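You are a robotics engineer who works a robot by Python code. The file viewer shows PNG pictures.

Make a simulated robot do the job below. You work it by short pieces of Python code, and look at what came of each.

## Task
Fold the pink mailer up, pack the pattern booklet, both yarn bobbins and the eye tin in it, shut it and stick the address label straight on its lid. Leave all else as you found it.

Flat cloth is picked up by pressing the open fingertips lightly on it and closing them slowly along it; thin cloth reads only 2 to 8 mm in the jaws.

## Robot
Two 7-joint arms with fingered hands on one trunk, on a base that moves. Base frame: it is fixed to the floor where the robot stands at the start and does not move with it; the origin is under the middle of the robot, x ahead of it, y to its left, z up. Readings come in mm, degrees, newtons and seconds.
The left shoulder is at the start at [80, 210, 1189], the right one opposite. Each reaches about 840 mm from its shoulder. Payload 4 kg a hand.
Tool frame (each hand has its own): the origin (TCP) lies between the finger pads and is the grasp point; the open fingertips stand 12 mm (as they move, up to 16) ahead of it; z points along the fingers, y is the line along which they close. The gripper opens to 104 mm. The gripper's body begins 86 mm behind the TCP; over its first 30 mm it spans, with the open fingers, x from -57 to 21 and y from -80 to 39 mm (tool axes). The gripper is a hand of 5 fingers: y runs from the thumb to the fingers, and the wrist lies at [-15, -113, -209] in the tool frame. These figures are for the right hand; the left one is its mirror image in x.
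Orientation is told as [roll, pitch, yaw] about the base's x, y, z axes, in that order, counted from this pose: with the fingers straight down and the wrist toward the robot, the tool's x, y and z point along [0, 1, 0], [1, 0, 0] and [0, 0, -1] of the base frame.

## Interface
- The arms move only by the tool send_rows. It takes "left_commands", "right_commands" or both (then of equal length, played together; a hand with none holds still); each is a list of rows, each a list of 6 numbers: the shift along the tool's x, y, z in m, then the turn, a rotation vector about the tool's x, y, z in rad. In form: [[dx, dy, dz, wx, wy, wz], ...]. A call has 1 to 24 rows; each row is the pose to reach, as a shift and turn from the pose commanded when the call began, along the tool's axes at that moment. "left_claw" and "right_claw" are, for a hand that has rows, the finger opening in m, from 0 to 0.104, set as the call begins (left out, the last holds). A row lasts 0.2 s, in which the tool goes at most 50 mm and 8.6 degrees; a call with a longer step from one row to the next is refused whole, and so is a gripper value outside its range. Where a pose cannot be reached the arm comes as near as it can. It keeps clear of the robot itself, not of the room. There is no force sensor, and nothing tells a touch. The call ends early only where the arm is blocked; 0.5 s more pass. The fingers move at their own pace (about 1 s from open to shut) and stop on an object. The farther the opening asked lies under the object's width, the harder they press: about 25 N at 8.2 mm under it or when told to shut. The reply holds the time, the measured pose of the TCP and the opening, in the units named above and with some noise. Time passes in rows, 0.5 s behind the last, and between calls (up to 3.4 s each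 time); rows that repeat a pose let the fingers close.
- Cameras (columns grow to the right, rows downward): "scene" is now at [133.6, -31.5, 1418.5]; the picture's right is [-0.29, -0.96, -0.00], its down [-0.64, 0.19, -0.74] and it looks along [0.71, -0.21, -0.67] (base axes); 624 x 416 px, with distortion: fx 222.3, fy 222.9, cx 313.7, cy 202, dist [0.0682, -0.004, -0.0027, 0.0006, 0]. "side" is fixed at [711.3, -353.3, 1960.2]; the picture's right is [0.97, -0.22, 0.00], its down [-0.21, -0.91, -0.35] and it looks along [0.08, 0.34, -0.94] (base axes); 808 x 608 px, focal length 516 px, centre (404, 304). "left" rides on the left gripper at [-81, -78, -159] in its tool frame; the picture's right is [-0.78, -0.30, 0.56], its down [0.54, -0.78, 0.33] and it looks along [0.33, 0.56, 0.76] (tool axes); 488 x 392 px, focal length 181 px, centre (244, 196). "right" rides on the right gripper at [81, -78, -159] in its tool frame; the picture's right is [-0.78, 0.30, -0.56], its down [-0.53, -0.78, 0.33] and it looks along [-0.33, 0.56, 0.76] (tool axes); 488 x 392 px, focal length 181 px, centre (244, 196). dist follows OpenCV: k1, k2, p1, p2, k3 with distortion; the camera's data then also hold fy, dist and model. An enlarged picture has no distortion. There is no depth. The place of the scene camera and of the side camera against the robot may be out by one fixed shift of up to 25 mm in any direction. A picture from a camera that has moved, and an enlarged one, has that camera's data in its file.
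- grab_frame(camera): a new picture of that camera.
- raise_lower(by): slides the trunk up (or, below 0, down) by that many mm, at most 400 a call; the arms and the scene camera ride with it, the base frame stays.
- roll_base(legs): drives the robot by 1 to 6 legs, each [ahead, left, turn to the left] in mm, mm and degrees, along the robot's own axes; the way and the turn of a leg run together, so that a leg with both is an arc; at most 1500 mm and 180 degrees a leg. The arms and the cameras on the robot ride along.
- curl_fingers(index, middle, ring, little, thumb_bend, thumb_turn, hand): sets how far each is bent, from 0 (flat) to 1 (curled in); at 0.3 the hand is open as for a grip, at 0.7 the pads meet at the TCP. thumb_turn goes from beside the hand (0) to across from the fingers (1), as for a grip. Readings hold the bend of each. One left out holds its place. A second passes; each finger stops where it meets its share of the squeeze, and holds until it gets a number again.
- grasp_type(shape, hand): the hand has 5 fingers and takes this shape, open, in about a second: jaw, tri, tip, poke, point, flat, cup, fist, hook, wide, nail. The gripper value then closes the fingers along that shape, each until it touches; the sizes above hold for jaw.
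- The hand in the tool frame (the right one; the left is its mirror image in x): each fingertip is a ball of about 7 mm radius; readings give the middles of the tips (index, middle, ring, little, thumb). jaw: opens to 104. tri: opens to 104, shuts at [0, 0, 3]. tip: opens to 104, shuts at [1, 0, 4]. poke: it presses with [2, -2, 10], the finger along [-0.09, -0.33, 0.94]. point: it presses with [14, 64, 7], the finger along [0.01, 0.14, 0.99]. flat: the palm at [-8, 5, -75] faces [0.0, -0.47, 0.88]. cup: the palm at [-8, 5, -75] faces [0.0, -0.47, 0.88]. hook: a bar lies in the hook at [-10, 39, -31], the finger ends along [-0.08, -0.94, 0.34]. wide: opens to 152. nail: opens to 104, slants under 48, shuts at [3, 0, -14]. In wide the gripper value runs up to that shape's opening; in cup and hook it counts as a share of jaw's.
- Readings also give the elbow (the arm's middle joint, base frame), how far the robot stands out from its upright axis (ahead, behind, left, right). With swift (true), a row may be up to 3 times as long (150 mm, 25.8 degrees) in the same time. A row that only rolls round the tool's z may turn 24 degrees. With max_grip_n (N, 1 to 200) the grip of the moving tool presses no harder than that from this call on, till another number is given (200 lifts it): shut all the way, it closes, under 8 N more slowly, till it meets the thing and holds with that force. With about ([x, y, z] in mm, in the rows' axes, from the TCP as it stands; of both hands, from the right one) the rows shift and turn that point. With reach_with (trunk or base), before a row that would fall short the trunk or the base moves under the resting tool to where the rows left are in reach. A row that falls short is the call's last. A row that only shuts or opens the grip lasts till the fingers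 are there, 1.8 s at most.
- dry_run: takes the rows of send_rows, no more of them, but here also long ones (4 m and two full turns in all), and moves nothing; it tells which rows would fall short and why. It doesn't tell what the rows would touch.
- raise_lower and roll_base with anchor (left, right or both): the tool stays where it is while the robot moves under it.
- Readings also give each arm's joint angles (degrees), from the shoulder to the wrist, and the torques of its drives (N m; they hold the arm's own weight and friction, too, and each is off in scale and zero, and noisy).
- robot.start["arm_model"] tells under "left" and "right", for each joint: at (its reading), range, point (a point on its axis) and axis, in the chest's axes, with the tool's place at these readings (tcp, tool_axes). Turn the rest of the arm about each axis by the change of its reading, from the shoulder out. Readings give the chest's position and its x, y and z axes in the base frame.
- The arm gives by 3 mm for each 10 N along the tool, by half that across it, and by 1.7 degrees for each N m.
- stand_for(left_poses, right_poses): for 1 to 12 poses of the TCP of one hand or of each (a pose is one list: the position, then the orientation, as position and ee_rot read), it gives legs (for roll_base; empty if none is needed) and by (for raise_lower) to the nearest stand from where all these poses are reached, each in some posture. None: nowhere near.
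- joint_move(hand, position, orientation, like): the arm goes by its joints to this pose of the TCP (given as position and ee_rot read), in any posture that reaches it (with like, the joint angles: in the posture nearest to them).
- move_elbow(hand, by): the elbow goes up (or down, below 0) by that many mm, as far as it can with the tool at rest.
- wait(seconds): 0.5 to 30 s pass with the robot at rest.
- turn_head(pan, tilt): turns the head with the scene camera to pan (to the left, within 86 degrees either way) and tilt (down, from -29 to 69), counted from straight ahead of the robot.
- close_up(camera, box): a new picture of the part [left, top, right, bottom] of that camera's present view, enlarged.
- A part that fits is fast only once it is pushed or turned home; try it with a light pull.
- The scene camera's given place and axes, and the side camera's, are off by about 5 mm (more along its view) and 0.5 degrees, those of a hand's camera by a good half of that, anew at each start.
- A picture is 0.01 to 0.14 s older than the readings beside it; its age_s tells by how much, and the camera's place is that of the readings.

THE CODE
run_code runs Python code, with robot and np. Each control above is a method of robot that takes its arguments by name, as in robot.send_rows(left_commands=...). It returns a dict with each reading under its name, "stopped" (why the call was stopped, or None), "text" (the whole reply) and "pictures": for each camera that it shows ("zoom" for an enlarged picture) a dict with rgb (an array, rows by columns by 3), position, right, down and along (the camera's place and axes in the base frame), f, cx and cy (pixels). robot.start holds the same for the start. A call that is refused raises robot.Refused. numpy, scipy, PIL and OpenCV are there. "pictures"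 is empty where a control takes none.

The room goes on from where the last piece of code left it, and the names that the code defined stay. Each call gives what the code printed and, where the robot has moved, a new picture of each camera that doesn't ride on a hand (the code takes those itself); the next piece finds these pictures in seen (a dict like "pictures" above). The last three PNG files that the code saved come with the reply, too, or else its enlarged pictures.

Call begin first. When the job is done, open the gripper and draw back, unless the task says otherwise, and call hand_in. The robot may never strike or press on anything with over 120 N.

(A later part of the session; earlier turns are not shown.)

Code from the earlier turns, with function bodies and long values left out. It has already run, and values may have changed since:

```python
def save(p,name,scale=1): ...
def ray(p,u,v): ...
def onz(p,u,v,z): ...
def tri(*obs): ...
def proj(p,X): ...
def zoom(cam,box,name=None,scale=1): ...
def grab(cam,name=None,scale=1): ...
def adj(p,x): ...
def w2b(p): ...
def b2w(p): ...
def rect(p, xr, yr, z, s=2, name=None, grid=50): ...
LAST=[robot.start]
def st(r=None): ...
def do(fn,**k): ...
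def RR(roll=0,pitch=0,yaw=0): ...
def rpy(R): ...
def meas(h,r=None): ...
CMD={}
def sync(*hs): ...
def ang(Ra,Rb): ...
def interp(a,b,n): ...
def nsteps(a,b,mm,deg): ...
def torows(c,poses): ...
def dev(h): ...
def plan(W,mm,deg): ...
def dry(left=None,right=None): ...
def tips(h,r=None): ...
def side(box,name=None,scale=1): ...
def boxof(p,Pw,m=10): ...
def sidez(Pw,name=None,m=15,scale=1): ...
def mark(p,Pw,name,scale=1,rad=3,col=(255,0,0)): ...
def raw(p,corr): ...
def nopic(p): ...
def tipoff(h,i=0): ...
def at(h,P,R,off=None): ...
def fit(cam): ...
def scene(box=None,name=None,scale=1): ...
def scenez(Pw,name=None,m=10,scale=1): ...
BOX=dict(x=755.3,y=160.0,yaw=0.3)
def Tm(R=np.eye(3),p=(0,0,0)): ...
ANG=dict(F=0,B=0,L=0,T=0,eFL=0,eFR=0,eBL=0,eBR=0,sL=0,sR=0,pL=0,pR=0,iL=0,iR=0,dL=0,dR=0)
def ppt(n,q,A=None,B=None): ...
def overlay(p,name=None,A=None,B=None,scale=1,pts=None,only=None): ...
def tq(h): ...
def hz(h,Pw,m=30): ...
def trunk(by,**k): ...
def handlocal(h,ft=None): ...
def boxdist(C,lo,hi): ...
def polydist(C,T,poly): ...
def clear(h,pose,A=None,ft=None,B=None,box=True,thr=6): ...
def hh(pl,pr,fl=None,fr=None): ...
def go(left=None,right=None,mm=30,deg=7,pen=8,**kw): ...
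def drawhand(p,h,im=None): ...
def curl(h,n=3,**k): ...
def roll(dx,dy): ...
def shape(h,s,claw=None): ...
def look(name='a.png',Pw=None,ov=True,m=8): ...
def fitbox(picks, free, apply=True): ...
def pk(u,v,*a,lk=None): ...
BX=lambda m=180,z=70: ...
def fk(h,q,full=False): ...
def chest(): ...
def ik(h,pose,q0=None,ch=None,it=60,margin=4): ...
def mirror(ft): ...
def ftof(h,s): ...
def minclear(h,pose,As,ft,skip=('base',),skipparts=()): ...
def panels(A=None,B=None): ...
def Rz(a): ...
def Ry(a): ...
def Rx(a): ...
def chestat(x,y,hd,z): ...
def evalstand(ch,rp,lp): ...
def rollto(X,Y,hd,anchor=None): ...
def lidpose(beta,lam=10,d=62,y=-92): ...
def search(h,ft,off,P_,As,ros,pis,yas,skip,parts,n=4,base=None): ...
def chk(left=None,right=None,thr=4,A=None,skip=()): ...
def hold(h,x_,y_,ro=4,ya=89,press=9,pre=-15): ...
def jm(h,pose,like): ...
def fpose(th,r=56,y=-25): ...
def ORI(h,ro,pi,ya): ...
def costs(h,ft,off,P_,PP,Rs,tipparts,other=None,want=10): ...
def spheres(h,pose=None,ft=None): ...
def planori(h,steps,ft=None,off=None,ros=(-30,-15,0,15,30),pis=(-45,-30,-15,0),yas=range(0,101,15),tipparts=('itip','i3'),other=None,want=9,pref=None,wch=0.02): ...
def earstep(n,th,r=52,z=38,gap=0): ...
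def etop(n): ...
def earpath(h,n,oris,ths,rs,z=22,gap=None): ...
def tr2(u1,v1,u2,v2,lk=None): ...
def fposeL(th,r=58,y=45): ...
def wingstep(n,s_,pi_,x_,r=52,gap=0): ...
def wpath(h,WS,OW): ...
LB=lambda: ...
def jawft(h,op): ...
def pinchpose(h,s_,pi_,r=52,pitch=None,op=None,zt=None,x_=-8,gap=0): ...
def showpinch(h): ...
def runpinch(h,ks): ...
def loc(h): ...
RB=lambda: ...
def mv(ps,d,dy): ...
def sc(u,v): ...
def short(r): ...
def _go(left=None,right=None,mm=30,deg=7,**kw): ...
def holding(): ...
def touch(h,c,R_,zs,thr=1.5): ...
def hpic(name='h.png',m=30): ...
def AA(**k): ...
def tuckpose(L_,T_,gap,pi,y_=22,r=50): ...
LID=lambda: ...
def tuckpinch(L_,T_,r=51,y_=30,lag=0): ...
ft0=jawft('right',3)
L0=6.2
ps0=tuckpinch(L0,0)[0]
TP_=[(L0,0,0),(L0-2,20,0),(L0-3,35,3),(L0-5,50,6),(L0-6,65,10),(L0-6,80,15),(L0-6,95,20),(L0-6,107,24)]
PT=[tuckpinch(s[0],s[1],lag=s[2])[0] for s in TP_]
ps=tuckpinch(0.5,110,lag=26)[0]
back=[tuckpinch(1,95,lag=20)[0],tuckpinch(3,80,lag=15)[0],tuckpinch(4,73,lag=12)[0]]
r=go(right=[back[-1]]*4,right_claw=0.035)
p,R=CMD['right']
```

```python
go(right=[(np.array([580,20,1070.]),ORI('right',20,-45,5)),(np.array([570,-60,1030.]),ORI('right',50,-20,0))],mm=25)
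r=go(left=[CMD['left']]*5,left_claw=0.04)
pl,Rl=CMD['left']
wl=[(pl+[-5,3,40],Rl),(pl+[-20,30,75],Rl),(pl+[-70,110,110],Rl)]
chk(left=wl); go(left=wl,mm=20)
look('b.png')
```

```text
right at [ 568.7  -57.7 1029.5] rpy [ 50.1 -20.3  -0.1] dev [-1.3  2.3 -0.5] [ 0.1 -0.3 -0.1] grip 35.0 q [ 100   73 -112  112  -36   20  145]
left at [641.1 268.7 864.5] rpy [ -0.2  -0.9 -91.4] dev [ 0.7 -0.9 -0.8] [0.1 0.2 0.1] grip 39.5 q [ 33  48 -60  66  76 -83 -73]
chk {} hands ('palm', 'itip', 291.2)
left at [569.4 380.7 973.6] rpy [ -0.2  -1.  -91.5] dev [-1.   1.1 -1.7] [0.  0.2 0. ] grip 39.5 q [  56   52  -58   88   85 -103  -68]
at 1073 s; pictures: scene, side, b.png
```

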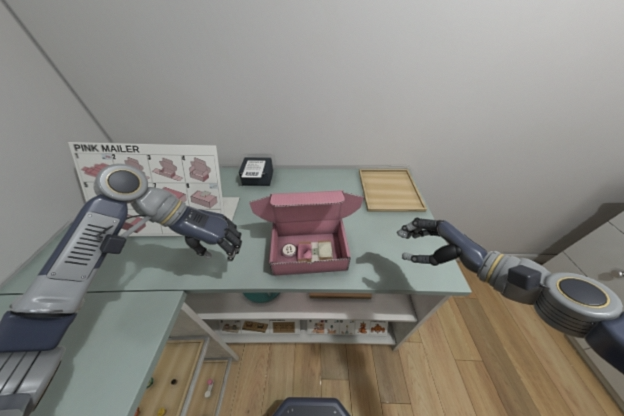

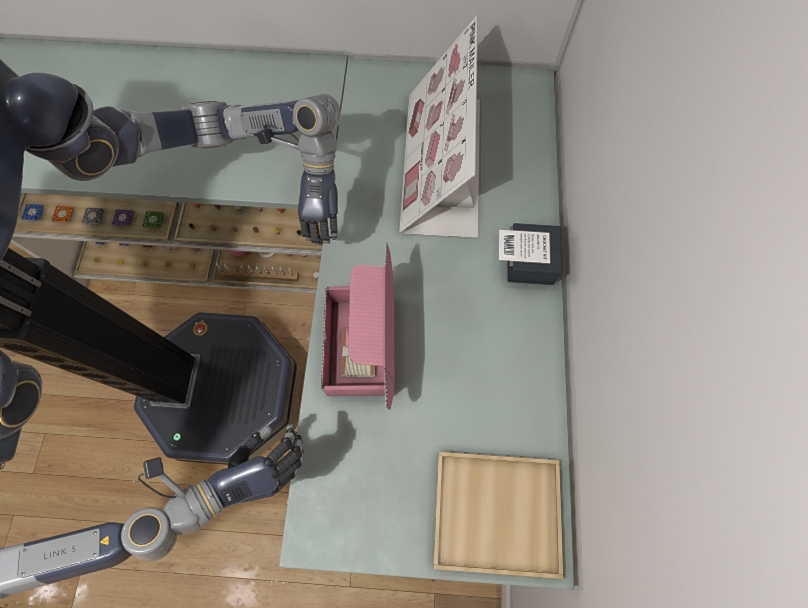

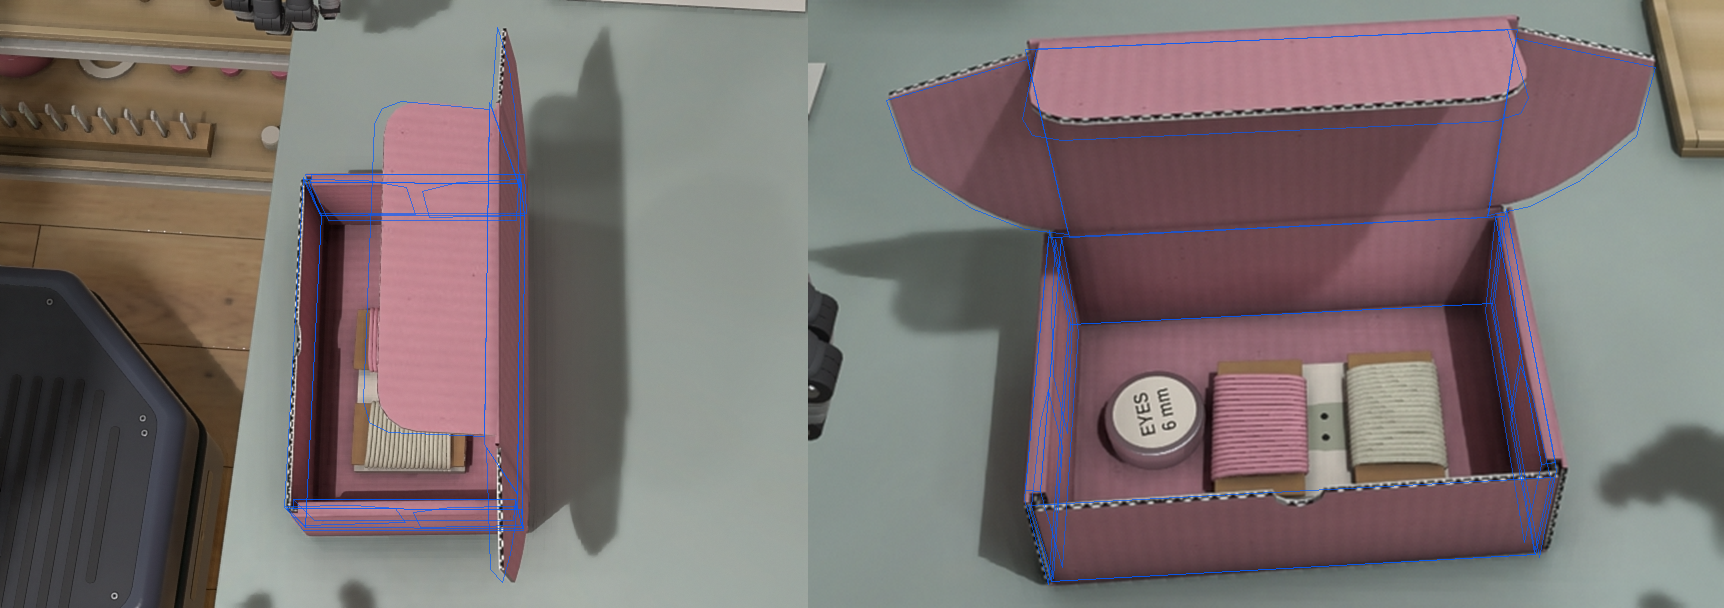

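```python
def refit_note(): pass
fitbox([pk(504,30,'dL',(111,63.5)),pk(499,570,'dR',(111,-63.5)),pk(306,180,'F',(-72.5,110.5)),pk(288,507,'F',(-72.5,-110.5)),pk(1029,42,'L',(140,102.5)),pk(1518,18,'L',(140,-102.5)),pk(381,260,'T',(67,-80),(67,80)),pk(1270,111,'T',(67,-80),(67,80)),pk(889,96,'dL',(111,63.5)),pk(1654,59,'dR',(111,-63.5)),pk(1032,508,'F',(-72.5,110.5)),pk(1555,473,'F',(-72.5,-110.5)),pk(1260,220,'L',(0,-100),(0,100)),pk(1260,316,'B',(0,-100),(0,100))],['x','y','yaw','F','B','L','T'])
def flappinch(h,d_,rot,L_=None,hh_=88,r=51):
    n=h[0].upper();sg=1 if n=='L' else -1;A_=AA(dL=d_,dR=d_,L=ANG['L'] if L_ is None else L_);lam=A_['B']-90+A_['L']
    R_=Rz(BOX['yaw'])@Ry(-lam)@Rz(sg*rot)@ORI(h,90,0,0)
    return (ppt('d'+n,(hh_,sg*r,0),A_),R_),A_
FS=[(0,0),(20,15),(40,30),(60,44),(78,56),(96,66)]
ftl0=jawft('left',3);ql=[30,20,-30,70,110,-70,-40];qr=[30,20,-30,70,110,-70,-40]
for s in FS:
    pl,A_=flappinch('left',*s);pr,_=flappinch('right',*s)
    ql,el,_,ell=ik('left',pl,ql,it=120);qr,er,_,elr=ik('right',pr,qr,it=120)
    print(s,np.round(pl[0]),np.round(pr[0]),clear('left',pl,A_,ftl0,thr=10),clear('right',pr,A_,ft0,thr=10),hh(pl,pr,ftl0,ft0));print('    ',round(el),np.round(ql).astype(int),np.round(ell),round(er),np.round(qr).astype(int),np.round(elr))
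```

```text
{'x': 675.0, 'y': 164.6, 'yaw': 4.5, 'F': 89.1, 'B': 87.3, 'L': 8.8, 'T': 67.8} res mm [ 0.3 -1.   0.9  0.4 -1.3 -0.7 -0.4  1.3 -0.4  0.3 -0.3  1.1  1.  -0.2  0.1 -1.   0.  -0.3 -0.1 -2.   0.3  0.1  0.5 -0. ]
(0, 0) [729. 323. 981.] [752.  17. 981.] [('dL', 'itip', 0.2)] [('dR', 'itip', 0.2)] ('mtip', 'mtip', 284.4)
     0 [ 34  29 -22  56 108 -65 -14] [312. 444. 972.] 0 [ 27  40 -23  39 114 -71 -20] [ 367. -143. 1003.]
(20, 15) [711. 318. 979.] [735.  18. 979.] [('dL', 'itip', -0.2)] [('dR', 'itip', -0.2)] ('ttip', 'ttip', 276.3)
     0 [ 33  13 -18  74 104 -50 -13] [248. 397. 947.] 0 [ 29  23 -19  62 108 -55 -15] [ 293. -108.  960.]
(40, 30) [697. 308. 978.] [719.  26. 978.] [('dL', 'itip', -0.6)] [('dR', 'itip', -0.6)] ('ttip', 'ttip', 254.7)
     0 [ 27   0 -17  85 109 -31 -21] [192. 362. 944.] 0 [ 24   8 -16  77 108 -37 -17] [232. -70. 945.]
(60, 44) [687. 294. 976.] [707.  39. 976.] [('dL', 'itip', -1.2)] [('dR', 'itip', -1.2)] ('ttip', 'ttip', 224.8)
     0 [ 40  -8 -38  90 146 -14 -63] [157. 337. 949.] 0 [ 17  -1 -18  85 131 -17 -42] [188. -54. 944.]
(78, 56) [682. 279. 976.] [700.  53. 976.] [('dL', 'itip', -1.9)] [('dR', 'itip', -1.9)] ('wrist', 'wrist', 172.6)
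     0 [ 74 -27 -63  90 154 -18 -88] [154. 234. 980.] 0 [ 74 -16 -71  87 155 -14 -79] [169.  23. 957.]
(96, 66) [683. 263. 976.] [698.  69. 976.] [('dL', 'itip', -2.9)] [('dR', 'itip', -2.9)] ('wrist', 'wrist', 57.9)
     0 [ 86 -45 -62  85 147 -29 -97] [ 178.  149. 1038.] 0 [ 85 -36 -69  84 145 -22 -88] [ 176.  124. 1005.]
at 1073 s; pictures: none, as the robot has not moved
```

```python
def flappinch(h,d_,rot,L_=None,hh_=92,r=47,ro=58):
    n=h[0].upper();sg=1 if n=='L' else -1;A_=AA(dL=d_,dR=d_,L=ANG['L'] if L_ is None else L_);lam=A_['B']-90+A_['L']
    R_=Rz(BOX['yaw'])@Ry(-lam)@Rz(sg*rot)@ORI(h,ro,0,0)
    return (ppt('d'+n,(hh_,sg*r,0),A_),R_),A_
FS=[(0,0),(20,15),(40,30),(60,44),(78,55),(96,64)]
ql=[30,20,-30,70,110,-70,-40];qr=[30,20,-30,70,110,-70,-40];QS=[]
for s in FS:
    pl,A_=flappinch('left',*s);pr,_=flappinch('right',*s)
    ql,el,_,ell=ik('left',pl,ql,it=120);qr,er,_,elr=ik('right',pr,qr,it=120);QS.append((ql,qr))
    print(s,clear('left',pl,A_,ftl0,thr=10),clear('right',pr,A_,ft0,thr=10),hh(pl,pr,ftl0,ft0));print('    ',round(el),np.round(ql).astype(int),np.round(ell),round(er),np.round(qr).astype(int),np.round(elr))
st()
```

```text
(0, 0) [('dL', 'itip', 0.2)] [('dR', 'itip', 0.2)] ('itip', 'itip', 271.8)
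     0 [ 40  30 -31  79  71 -61   6] [308. 460. 975.] 0 [ 34  39 -33  66  80 -62  -1] [ 351. -161. 1001.]
(20, 15) [('dL', 'itip', -0.4)] [('dR', 'itip', -0.4)] ('ttip', 'ttip', 269.5)
     0 [ 39  16 -30  94  52 -51  21] [258. 417. 951.] 0 [ 37  26 -33  84  63 -52  15] [ 296. -131.  967.]
(40, 30) [('dL', 'itip', -1.1)] [('dR', 'itip', -1.1)] ('ttip', 'ttip', 249.2)
     0 [ 32   5 -28 104  26 -41  43] [214. 379. 944.] 0 [ 33  13 -31  96  39 -43  35] [250. -92. 949.]
(60, 44) [('dL', 'itip', -1.9)] [('dR', 'itip', -1.9)] ('ttip', 'ttip', 221.3)
     0 [ 22   0 -30 108 -13 -38  82] [190. 368. 944.] 0 [ 22   6 -28 103   5 -37  67] [218. -68. 944.]
(78, 55) [('dL', 'itip', -3.0)] [('dR', 'itip', -3.0)] ('wrist', 'wrist', 151.9)
     0 [ 14   1 -35 107 -41 -48 112] [198. 374. 944.] 0 [ 11   4 -28 104 -27 -42  99] [214. -65. 944.]
(96, 64) [('dL', 'itip', -4.6)] [('dR', 'itip', -4.6)] ('wrist', 'wrist', 54.4)
     0 [  6   7 -38 102 -53 -63 129] [230. 380. 944.] 0 [  2   7 -30 101 -45 -53 120] [231. -65. 945.]
left W [569.4 380.7 973.6] rot [-0.2, -1.0, -108.5] grip 39.5 q [55.7, 51.8, -57.6, 88.0, 84.8, -102.7, -67.9]
right W [ 568.8  -57.3 1029.4] rot [50.1, -20.3, -17.1] grip 35.0 q [99.6, 73.1, -111.6, 112.1, -36.3, 20.3, 145.2]
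base [171.9, 111.8, -17.0] W [131.7  157.17] chest z 1243.9 stopped None t 1072.7
at 1073 s; pictures: none, as the robot has not moved
```

```python
pl,_=flappinch('left',0,0);pr,_=flappinch('right',0,0)
def off(ps,d): return (ps[0]-d*ps[1][:,2],ps[1])
mid=(np.array([620,-90,1030.]),ORI('right',50,-15,0))
qm=ik('right',mid,QS[0][1],it=150)[0]; print(qm)
jm('right',mid,qm)
wl=[(np.array([620,420,1030.]),ORI('left',45,-10,20)),off(pl,50)]; wr=[mid,off(pr,50)]
chk(left=wl+[pl],right=wr+[pr]); dry(left=wl,right=wr)
go(left=wl,right=wr,mm=25,left_claw=0.035,right_claw=0.035)
go(left=pl,right=pr,mm=10)
look('a.png')
```

```text
[ 59.79  22.23 -27.95  98.76  73.82 -81.95  -4.09]
Traceback (most recent call last):
  File "code172", line 5, in <module>
    jm('right',mid,qm)
    ~~^^^^^^^^^^^^^^^^
  File "code66", line 3, in jm
    r=do('joint_move',hand=h,position=[float(v) for v in w2b(pose[0])],orientation=[float(v) for v in rpy(RW@pose[1])],like=[float(v) for v in like]);sync(h);print(h,r['stopped'],r[h+'_joint angles'],CMD[h][0]);return r
  File "code8", line 9, in do
    r=getattr(robot,fn)(**k);
Refused: it found no way there; nothing moved
at 1073 s; pictures: scene, side
```

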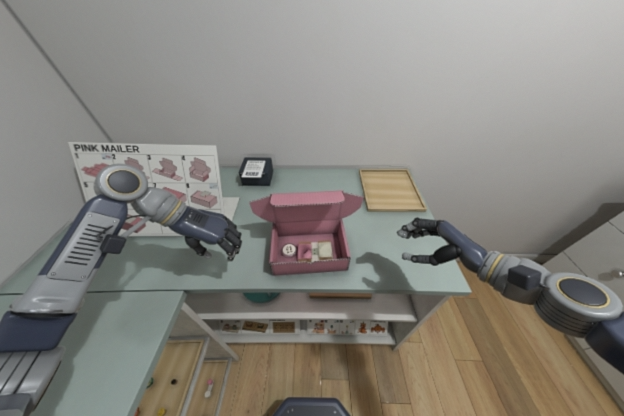

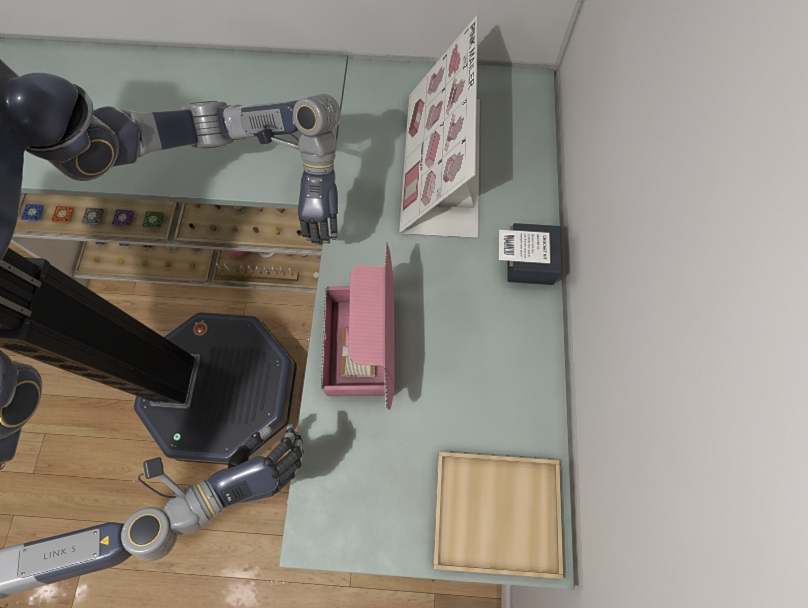

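```python
p,R=CMD['right']; print(b2w(LAST[0]['right_elbow']))
r=do('move_elbow',hand='right',by=-200); print(r['right_joint angles'],b2w(r['right_elbow']),r['text'][-200:])
dry(right=[(np.array([580,-200,1080.]),R)])
```

```text
[ 145.8 -337.  1165.1]
[106.9, 48.7, -97.7, 112.3, -77.3, 42.1, 172.3] [ 127.38 -266.5  1045.2 ] ]
stands out: [506.0, 270.0, 478.0, 491.0]
chest position: [172.5, 108.8, 1244.1]
chest axes: [[0.9569, -0.2904, -0.0018], [0.2904, 0.9569, 0.0001], [0.0017, -0.0006, 1.0]]
head pan, tilt: [0.1, 45.1]
every row is in reach
right fingertips at the last pose, as now bent (base frame): [[520.0, -359.0, 1091.0], [520.0, -371.0, 1078.0], [520.0, -384.0, 1069.0], [518.0, -404.0, 1066.0], [474.0, -350.0, 1070.0]]
at 1074 s; pictures: scene, side
```

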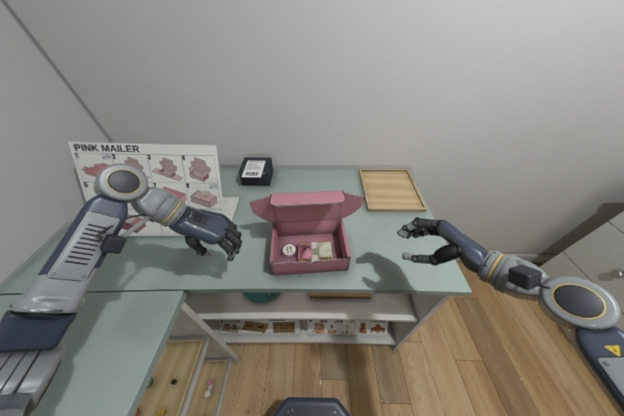

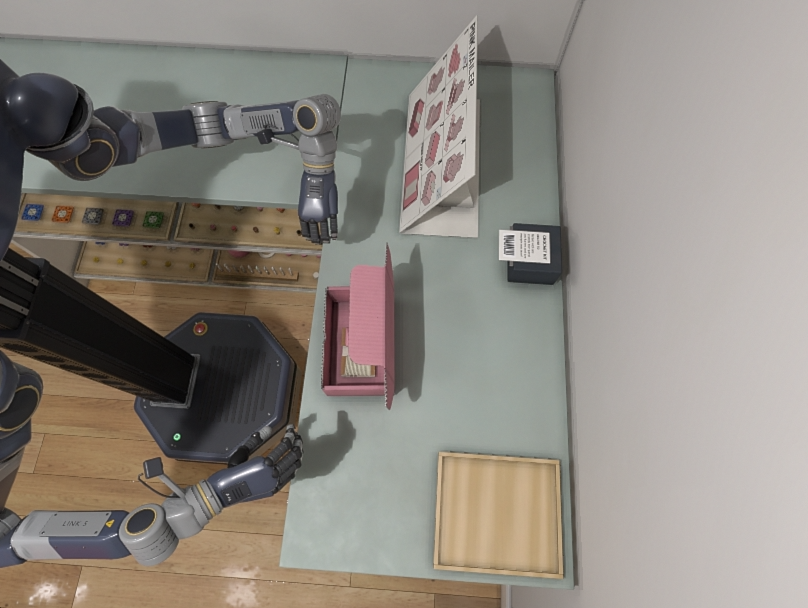

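```python
sync('right')
q0=np.array(LAST[0]['right_joint angles']);cp,cR=chest()
def fkw(h,q): 
    o=fk(h,q,True); return (cp+cR@o[0],cR@o[1]),cp+cR@o[2][3][1]
print(fkw('right',q0)[0][0],CMD['right'][0])
tg=(np.array([580,-200,1080.]),ORI('right',0,-25,20)); q1=ik('right',tg,[70,21,-24,121,65,-95,-35],it=200)[0]; print(np.round(q1))
for t in np.linspace(0,1,9):
    q=q0+(q1-q0)*t; ps,el=fkw('right',q); print(round(t,2),np.round(q),np.round(ps[0]),np.round(el),clear('right',ps,thr=60))
```

```text
[ 567.9   -57.35 1032.95] [ 568.62  -57.36 1029.9 ]
[ 66.  31. -20. 113.  63. -93. -31.]
0.0 [107.  49. -98. 112. -77.  42. 172.] [ 568.  -57. 1033.] [ 126. -266. 1049.] []
0.12 [102.  46. -88. 112. -60.  25. 147.] [ 624.  -93. 1145.] [ 147. -263. 1037.] []
0.25 [ 97.  44. -78. 112. -42.   8. 121.] [ 652. -163. 1232.] [ 168. -257. 1027.] []
0.38 [ 92.  42. -69. 113. -25.  -8.  96.] [ 660. -249. 1270.] [ 187. -249. 1017.] []
0.5 [ 86.  40. -59. 113.  -7. -25.  70.] [ 658. -317. 1253.] [ 205. -239. 1007.] []
0.62 [ 81.  37. -49. 113.  10. -42.  45.] [ 653. -343. 1200.] [ 222. -227.  998.] []
0.75 [ 76.  35. -40. 113.  28. -59.  19.] [ 642. -320. 1140.] [ 237. -213.  991.] []
0.88 [ 71.  33. -30. 113.  45. -76.  -6.] [ 619. -264. 1098.] [ 250. -198.  983.] []
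1.0 [ 66.  31. -20. 113.  63. -93. -31.] [ 580. -200. 1080.] [ 260. -182.  977.] []
at 1074 s; pictures: none, as the robot has not moved
```

```python
for t in (0.2,0.55,1.0):
    q=q0+(q1-q0)*t; ps,el=fkw('right',q); jm('right',ps,q)
```

```text
right None [99.1, 46.1, -82.7, 113.0, -47.4, 14.2, 130.5] [ 644.89 -131.39 1201.9 ]
right None [98.1, 81.5, -93.3, 113.3, -27.3, -45.4, 131.2] [ 657.1  -333.45 1233.3 ]
right None [92.9, 43.6, -55.2, 113.5, 75.9, -74.2, -23.9] [ 578.86 -198.95 1081.  ]
at 1081 s; pictures: scene, side
```

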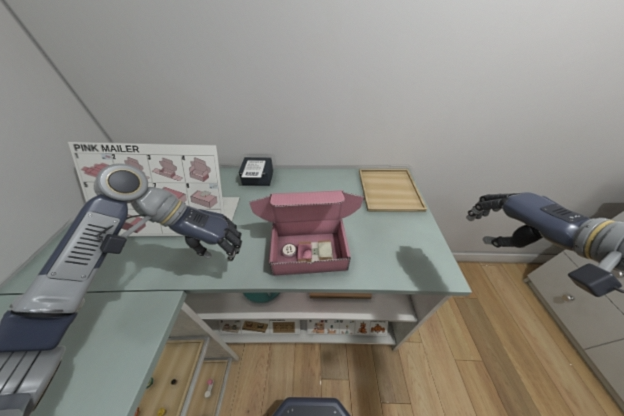

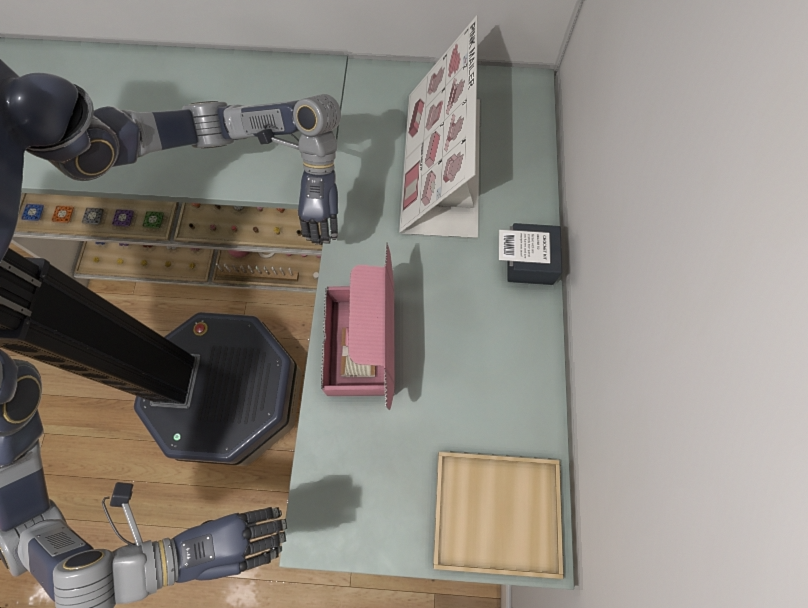

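```python
r=do('move_elbow',hand='right',by=-80); print(r['right_joint angles'],b2w(r['right_elbow'])); sync('right')
wl=[(np.array([620,420,1030.]),ORI('left',45,-10,20)),off(pl,50)]; wr=[mid,off(pr,50)]
chk(left=wl+[pl],right=wr+[pr]); dry(left=wl,right=wr)
go(left=wl,right=wr,mm=25,left_claw=0.035,right_claw=0.035)
go(left=pl,right=pr,mm=10)
look('a.png')
```

```text
[57.9, 29.6, -10.1, 113.5, 60.2, -97.1, -33.1] [ 280.18 -168.76  973.4 ]
chk {} hands ('itip', 'itip', 271.5)
every row is in reach
left fingertips at the last pose, as now bent (base frame): [[822.0, 123.0, 1017.0], [825.0, 131.0, 1003.0], [830.0, 143.0, 991.0], [836.0, 159.0, 985.0], [770.0, 138.0, 1007.0]]
right fingertips at the last pose, as now bent (base frame): [[739.0, -241.0, 1017.0], [738.0, -250.0, 1002.0], [737.0, -261.0, 991.0], [736.0, -281.0, 984.0], [689.0, -234.0, 1007.0]]
left at [ 724.2  363.  1010.5] rpy [-57.8  -6.2   4.5] dev [ 1.9  2.2 -1. ] [ 0.2 -0.   0. ] grip 34.9 q [ 53  38 -45  79  81 -61   8]
right at [ 752.8  -21.8 1010.2] rpy [57.9 -6.3  4.4] dev [ 0.6  0.1 -1.3] [-0.1 -0.2 -0.1] grip 35.0 q [ 28  40 -13  66  72 -74  -3]
left at [730.7 322.  985.7] rpy [-57.8  -6.2   4.5] dev [2.3 3.2 0.5] [ 0.2 -0.   0. ] grip 34.9 q [ 49  34 -46  79  77 -55   8]
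right at [754.4  19.2 984. ] rpy [57.9 -6.3  4.4] dev [ 2.6 -1.5 -1.2] [-0.1 -0.2 -0.1] grip 35.0 q [ 24  36 -14  67  70 -68  -3]
at 1089 s; pictures: scene, side, a.png
```

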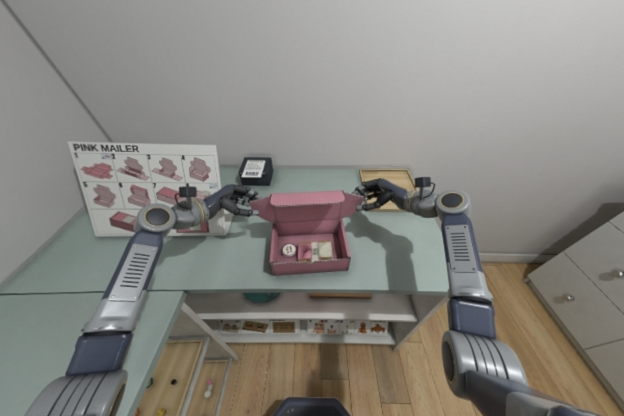

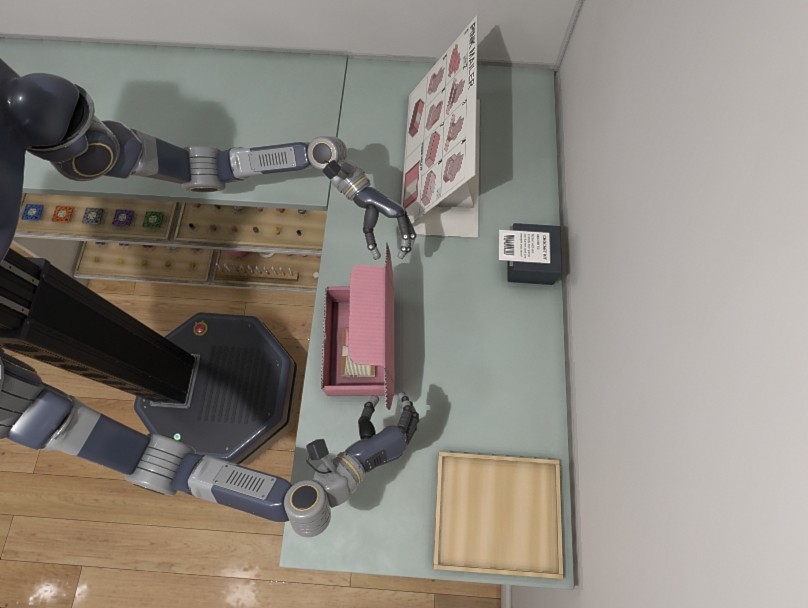

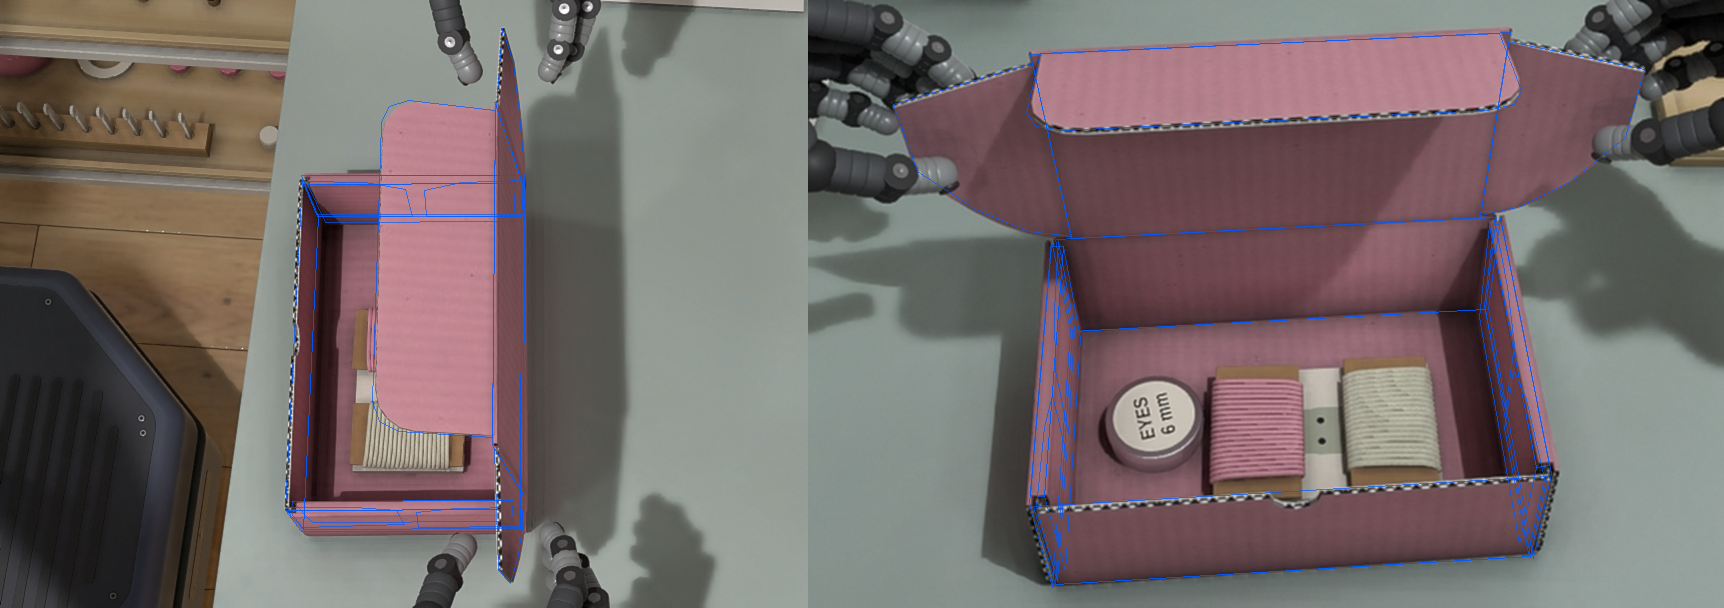

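```python
r=go(left=[pl]*7,right=[pr]*7,left_claw=0.0,right_claw=0.0,max_grip_n=20); print(r['left_fingertips'],r['right_fingertips'])
FPL=[flappinch('left',*s)[0] for s in FS];FPR=[flappinch('right',*s)[0] for s in FS]
dry(left=FPL[1:],right=FPR[1:])
r=go(left=FPL[1:3],right=FPR[1:3],mm=4,deg=3); ANG.update(dL=40,dR=40)
look('a.png')
```

```text
left at [730.7 322.2 985.6] rpy [-57.8  -6.3   4.5] dev [2.3 3.5 0.4] [ 0.2 -0.1  0. ] grip 0.1 q [ 49  34 -46  79  77 -55   8]
right at [754.1  19.4 985.6] rpy [58.  -6.4  4.4] dev [ 2.4 -1.3  0.4] [ 0.  -0.2 -0.1] grip 0.0 q [ 24  36 -14  67  70 -69  -3]
[[-5.9, 2.6, 3.7], [11.7, 2.4, 4.4], [26.4, 0.4, -0.2], [43.2, 2.4, -12.1], [-0.4, -10.8, 3.6]] [[7.2, 5.1, 5.0], [-10.3, 5.6, 2.5], [-27.6, 4.2, -0.5], [-43.0, 2.4, -11.2], [-0.3, -7.5, 2.3]]
every row is in reach
left fingertips at the last pose, as now bent (base frame): [[741.0, 50.0, 984.0], [735.0, 55.0, 968.0], [726.0, 61.0, 956.0], [713.0, 73.0, 947.0], [731.0, 42.0, 979.0]]
right fingertips at the last pose, as now bent (base frame): [[700.0, -144.0, 984.0], [691.0, -147.0, 969.0], [681.0, -149.0, 955.0], [663.0, -151.0, 947.0], [691.0, -133.0, 979.0]]
left at [700.2 310.7 984.6] rpy [-61.   -5.5  34.8] dev [0.8 5.2 2.6] [ 0.2 -0.1  0.2] grip 0.1 q [ 49   7 -46 104  26 -41  46]
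right at [722.7  24.2 983. ] rpy [ 61.1  -5.6 -25.9] dev [ 1.8 -5.1  1. ] [-0.1 -0.2 -0.2] grip 0.0 q [ 19  12 -14  97  39 -45  31]
at 1096 s; pictures: scene, side, a.png
```

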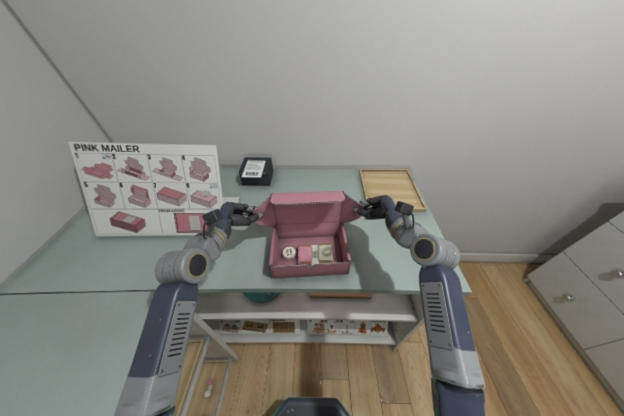

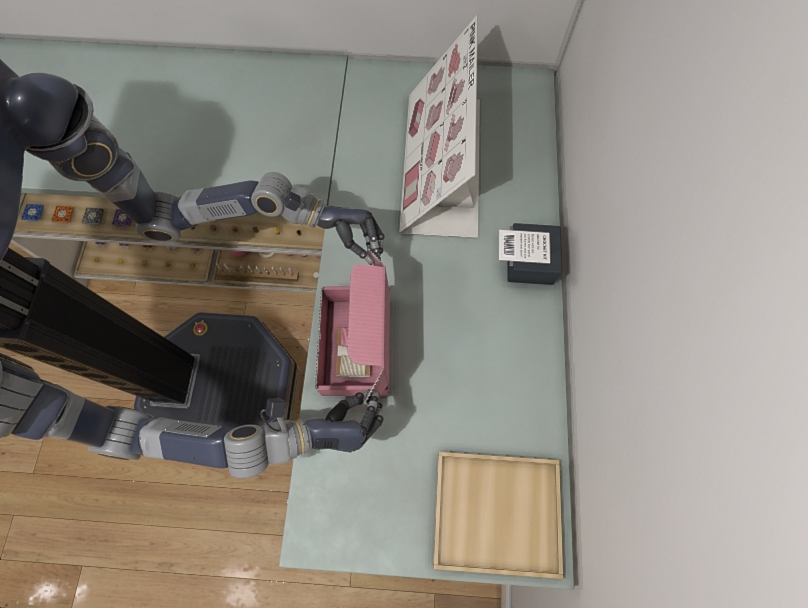

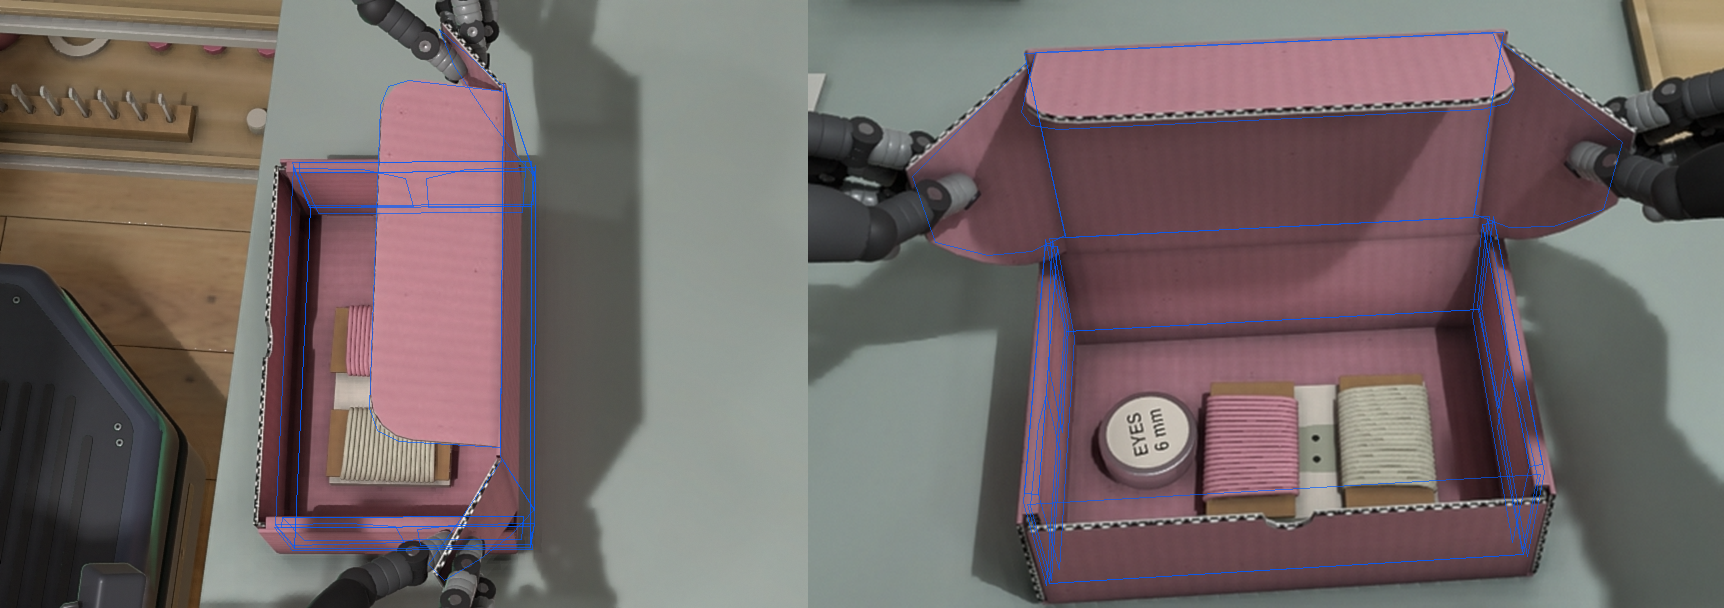

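```python
r=go(left=FPL[3:6],right=FPR[3:6],mm=4,deg=3); ANG.update(dL=92,dR=92)
BOX['x']-=8
look('a.png')
```

```text
left at [687.  271.5 980.8] rpy [-63.5  -3.   69.8] dev [0.9 8.1 0.6] [ 0.3 -0.1  1.2] grip 0.1 q [ 26  10 -60 103 -51 -68 132]
right at [700.7  62.2 981.5] rpy [ 63.5  -2.5 -60.9] dev [-0.6 -6.6  1.3] [ 0.2  0.1 -1.2] grip 0.0 q [ -6   7 -20 102 -46 -54 120]
at 1099 s; pictures: scene, side, a.png
```

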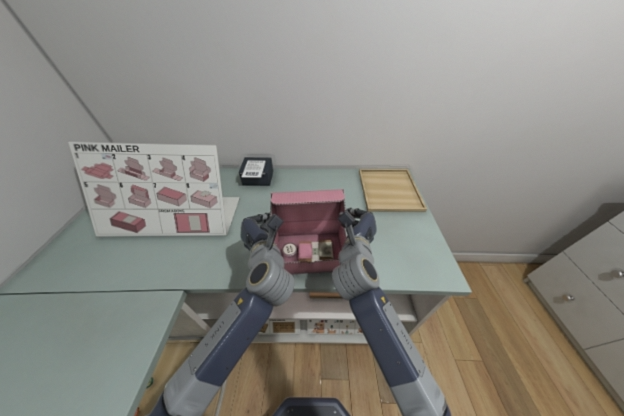

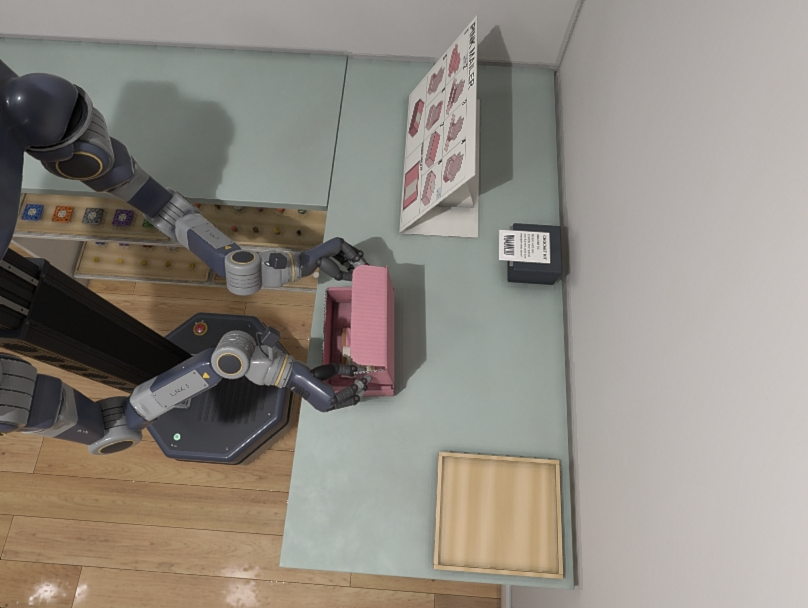

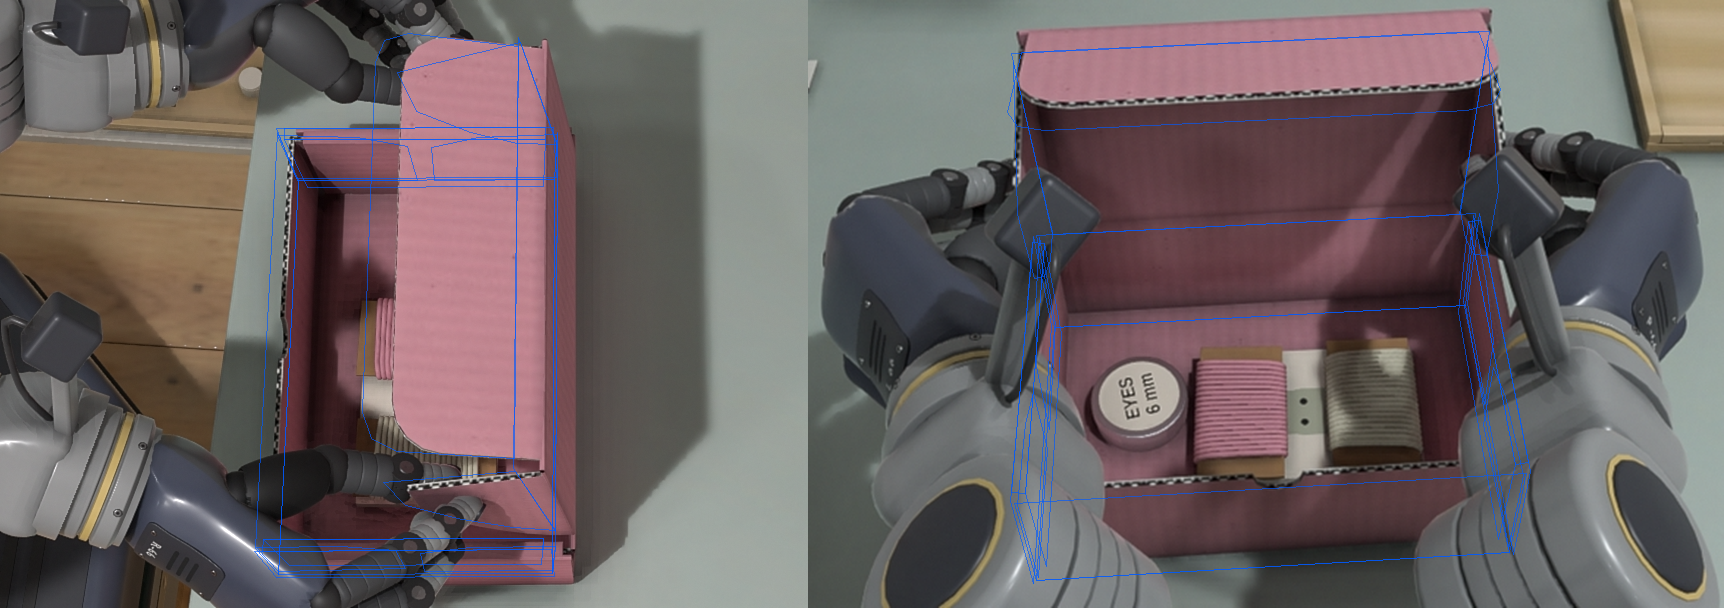

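```python
BOX['x']+=10
ey=Rz(BOX['yaw'])@np.array([0,1.,0])
pl,pr=CMD['left'],CMD['right']
r=go(left=(pl[0]-9*ey,pl[1]),right=(pr[0]+9*ey,pr[1]),mm=3); ANG.update(dL=96,dR=96,L=5)
look('a.png')
bl=[FPL[5],FPL[4],flappinch('left',68,50)[0]];br=[FPR[5],FPR[4],flappinch('right',68,50)[0]]
r=go(left=bl,right=br,mm=4,deg=3)
r=go(left=[bl[-1]]*4,right=[br[-1]]*4,left_claw=0.03,right_claw=0.03); ANG.update(dL=66,dR=66)
wl=[off(bl[-1],45)];wr=[off(br[-1],45)]
r=go(left=wl,right=wr,mm=10)
look('b.png')
```

```text
left at [687.9 264.3 979.6] rpy [-63.3  -2.9  70.8] dev [ 1.1  9.9 -0.6] [0.3 0.2 2.2] grip 0.1 q [ 23  12 -60 102 -51 -71 134]
right at [701.9  66.4 980.6] rpy [ 63.3  -2.7 -61.8] dev [  1.3 -11.3   0.4] [-0.1  0.2 -2.2] grip 0.0 q [ -7   7 -21 101 -47 -55 121]
left at [696.1 290.5 983.6] rpy [-59.8  -1.5  55. ] dev [ 0.7  4.  -0.3] [-0.   0.   0.5] grip 0.1 q [ 38   6 -55 108 -25 -50 100]
right at [713.9  45.3 983.6] rpy [ 59.9  -1.4 -46. ] dev [-0.2 -1.7 -0.3] [ 0.1  0.  -0.4] grip 0.0 q [  4   8 -16 104 -10 -46  82]
left at [696.2 287.7 982.8] rpy [-59.9  -1.6  54.6] dev [ 0.8  1.2 -1.1] [ 0.  -0.1  0.1] grip 29.9 q [ 38   6 -55 108 -24 -50 100]
right at [714.1  46.6 982.5] rpy [ 59.8  -1.5 -45.7] dev [-0.  -0.4 -1.4] [ 0.   0.  -0.1] grip 31.1 q [  4   8 -16 104 -10 -46  82]
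left at [ 663.4  311.3 1006.1] rpy [-59.8  -1.6  54.6] dev [ 0.   2.6 -0.4] [ 0.1 -0.1  0.1] grip 29.9 q [ 42  -1 -52 118 -19 -51  86]
right at [ 686.4   17.7 1006.7] rpy [ 59.8  -1.5 -45.7] dev [ 0.5 -2.6  0.2] [ 0.   0.  -0.1] grip 31.1 q [  7   4 -13 113  -3 -50  74]
at 1106 s; pictures: scene, side, a.png, b.png
```

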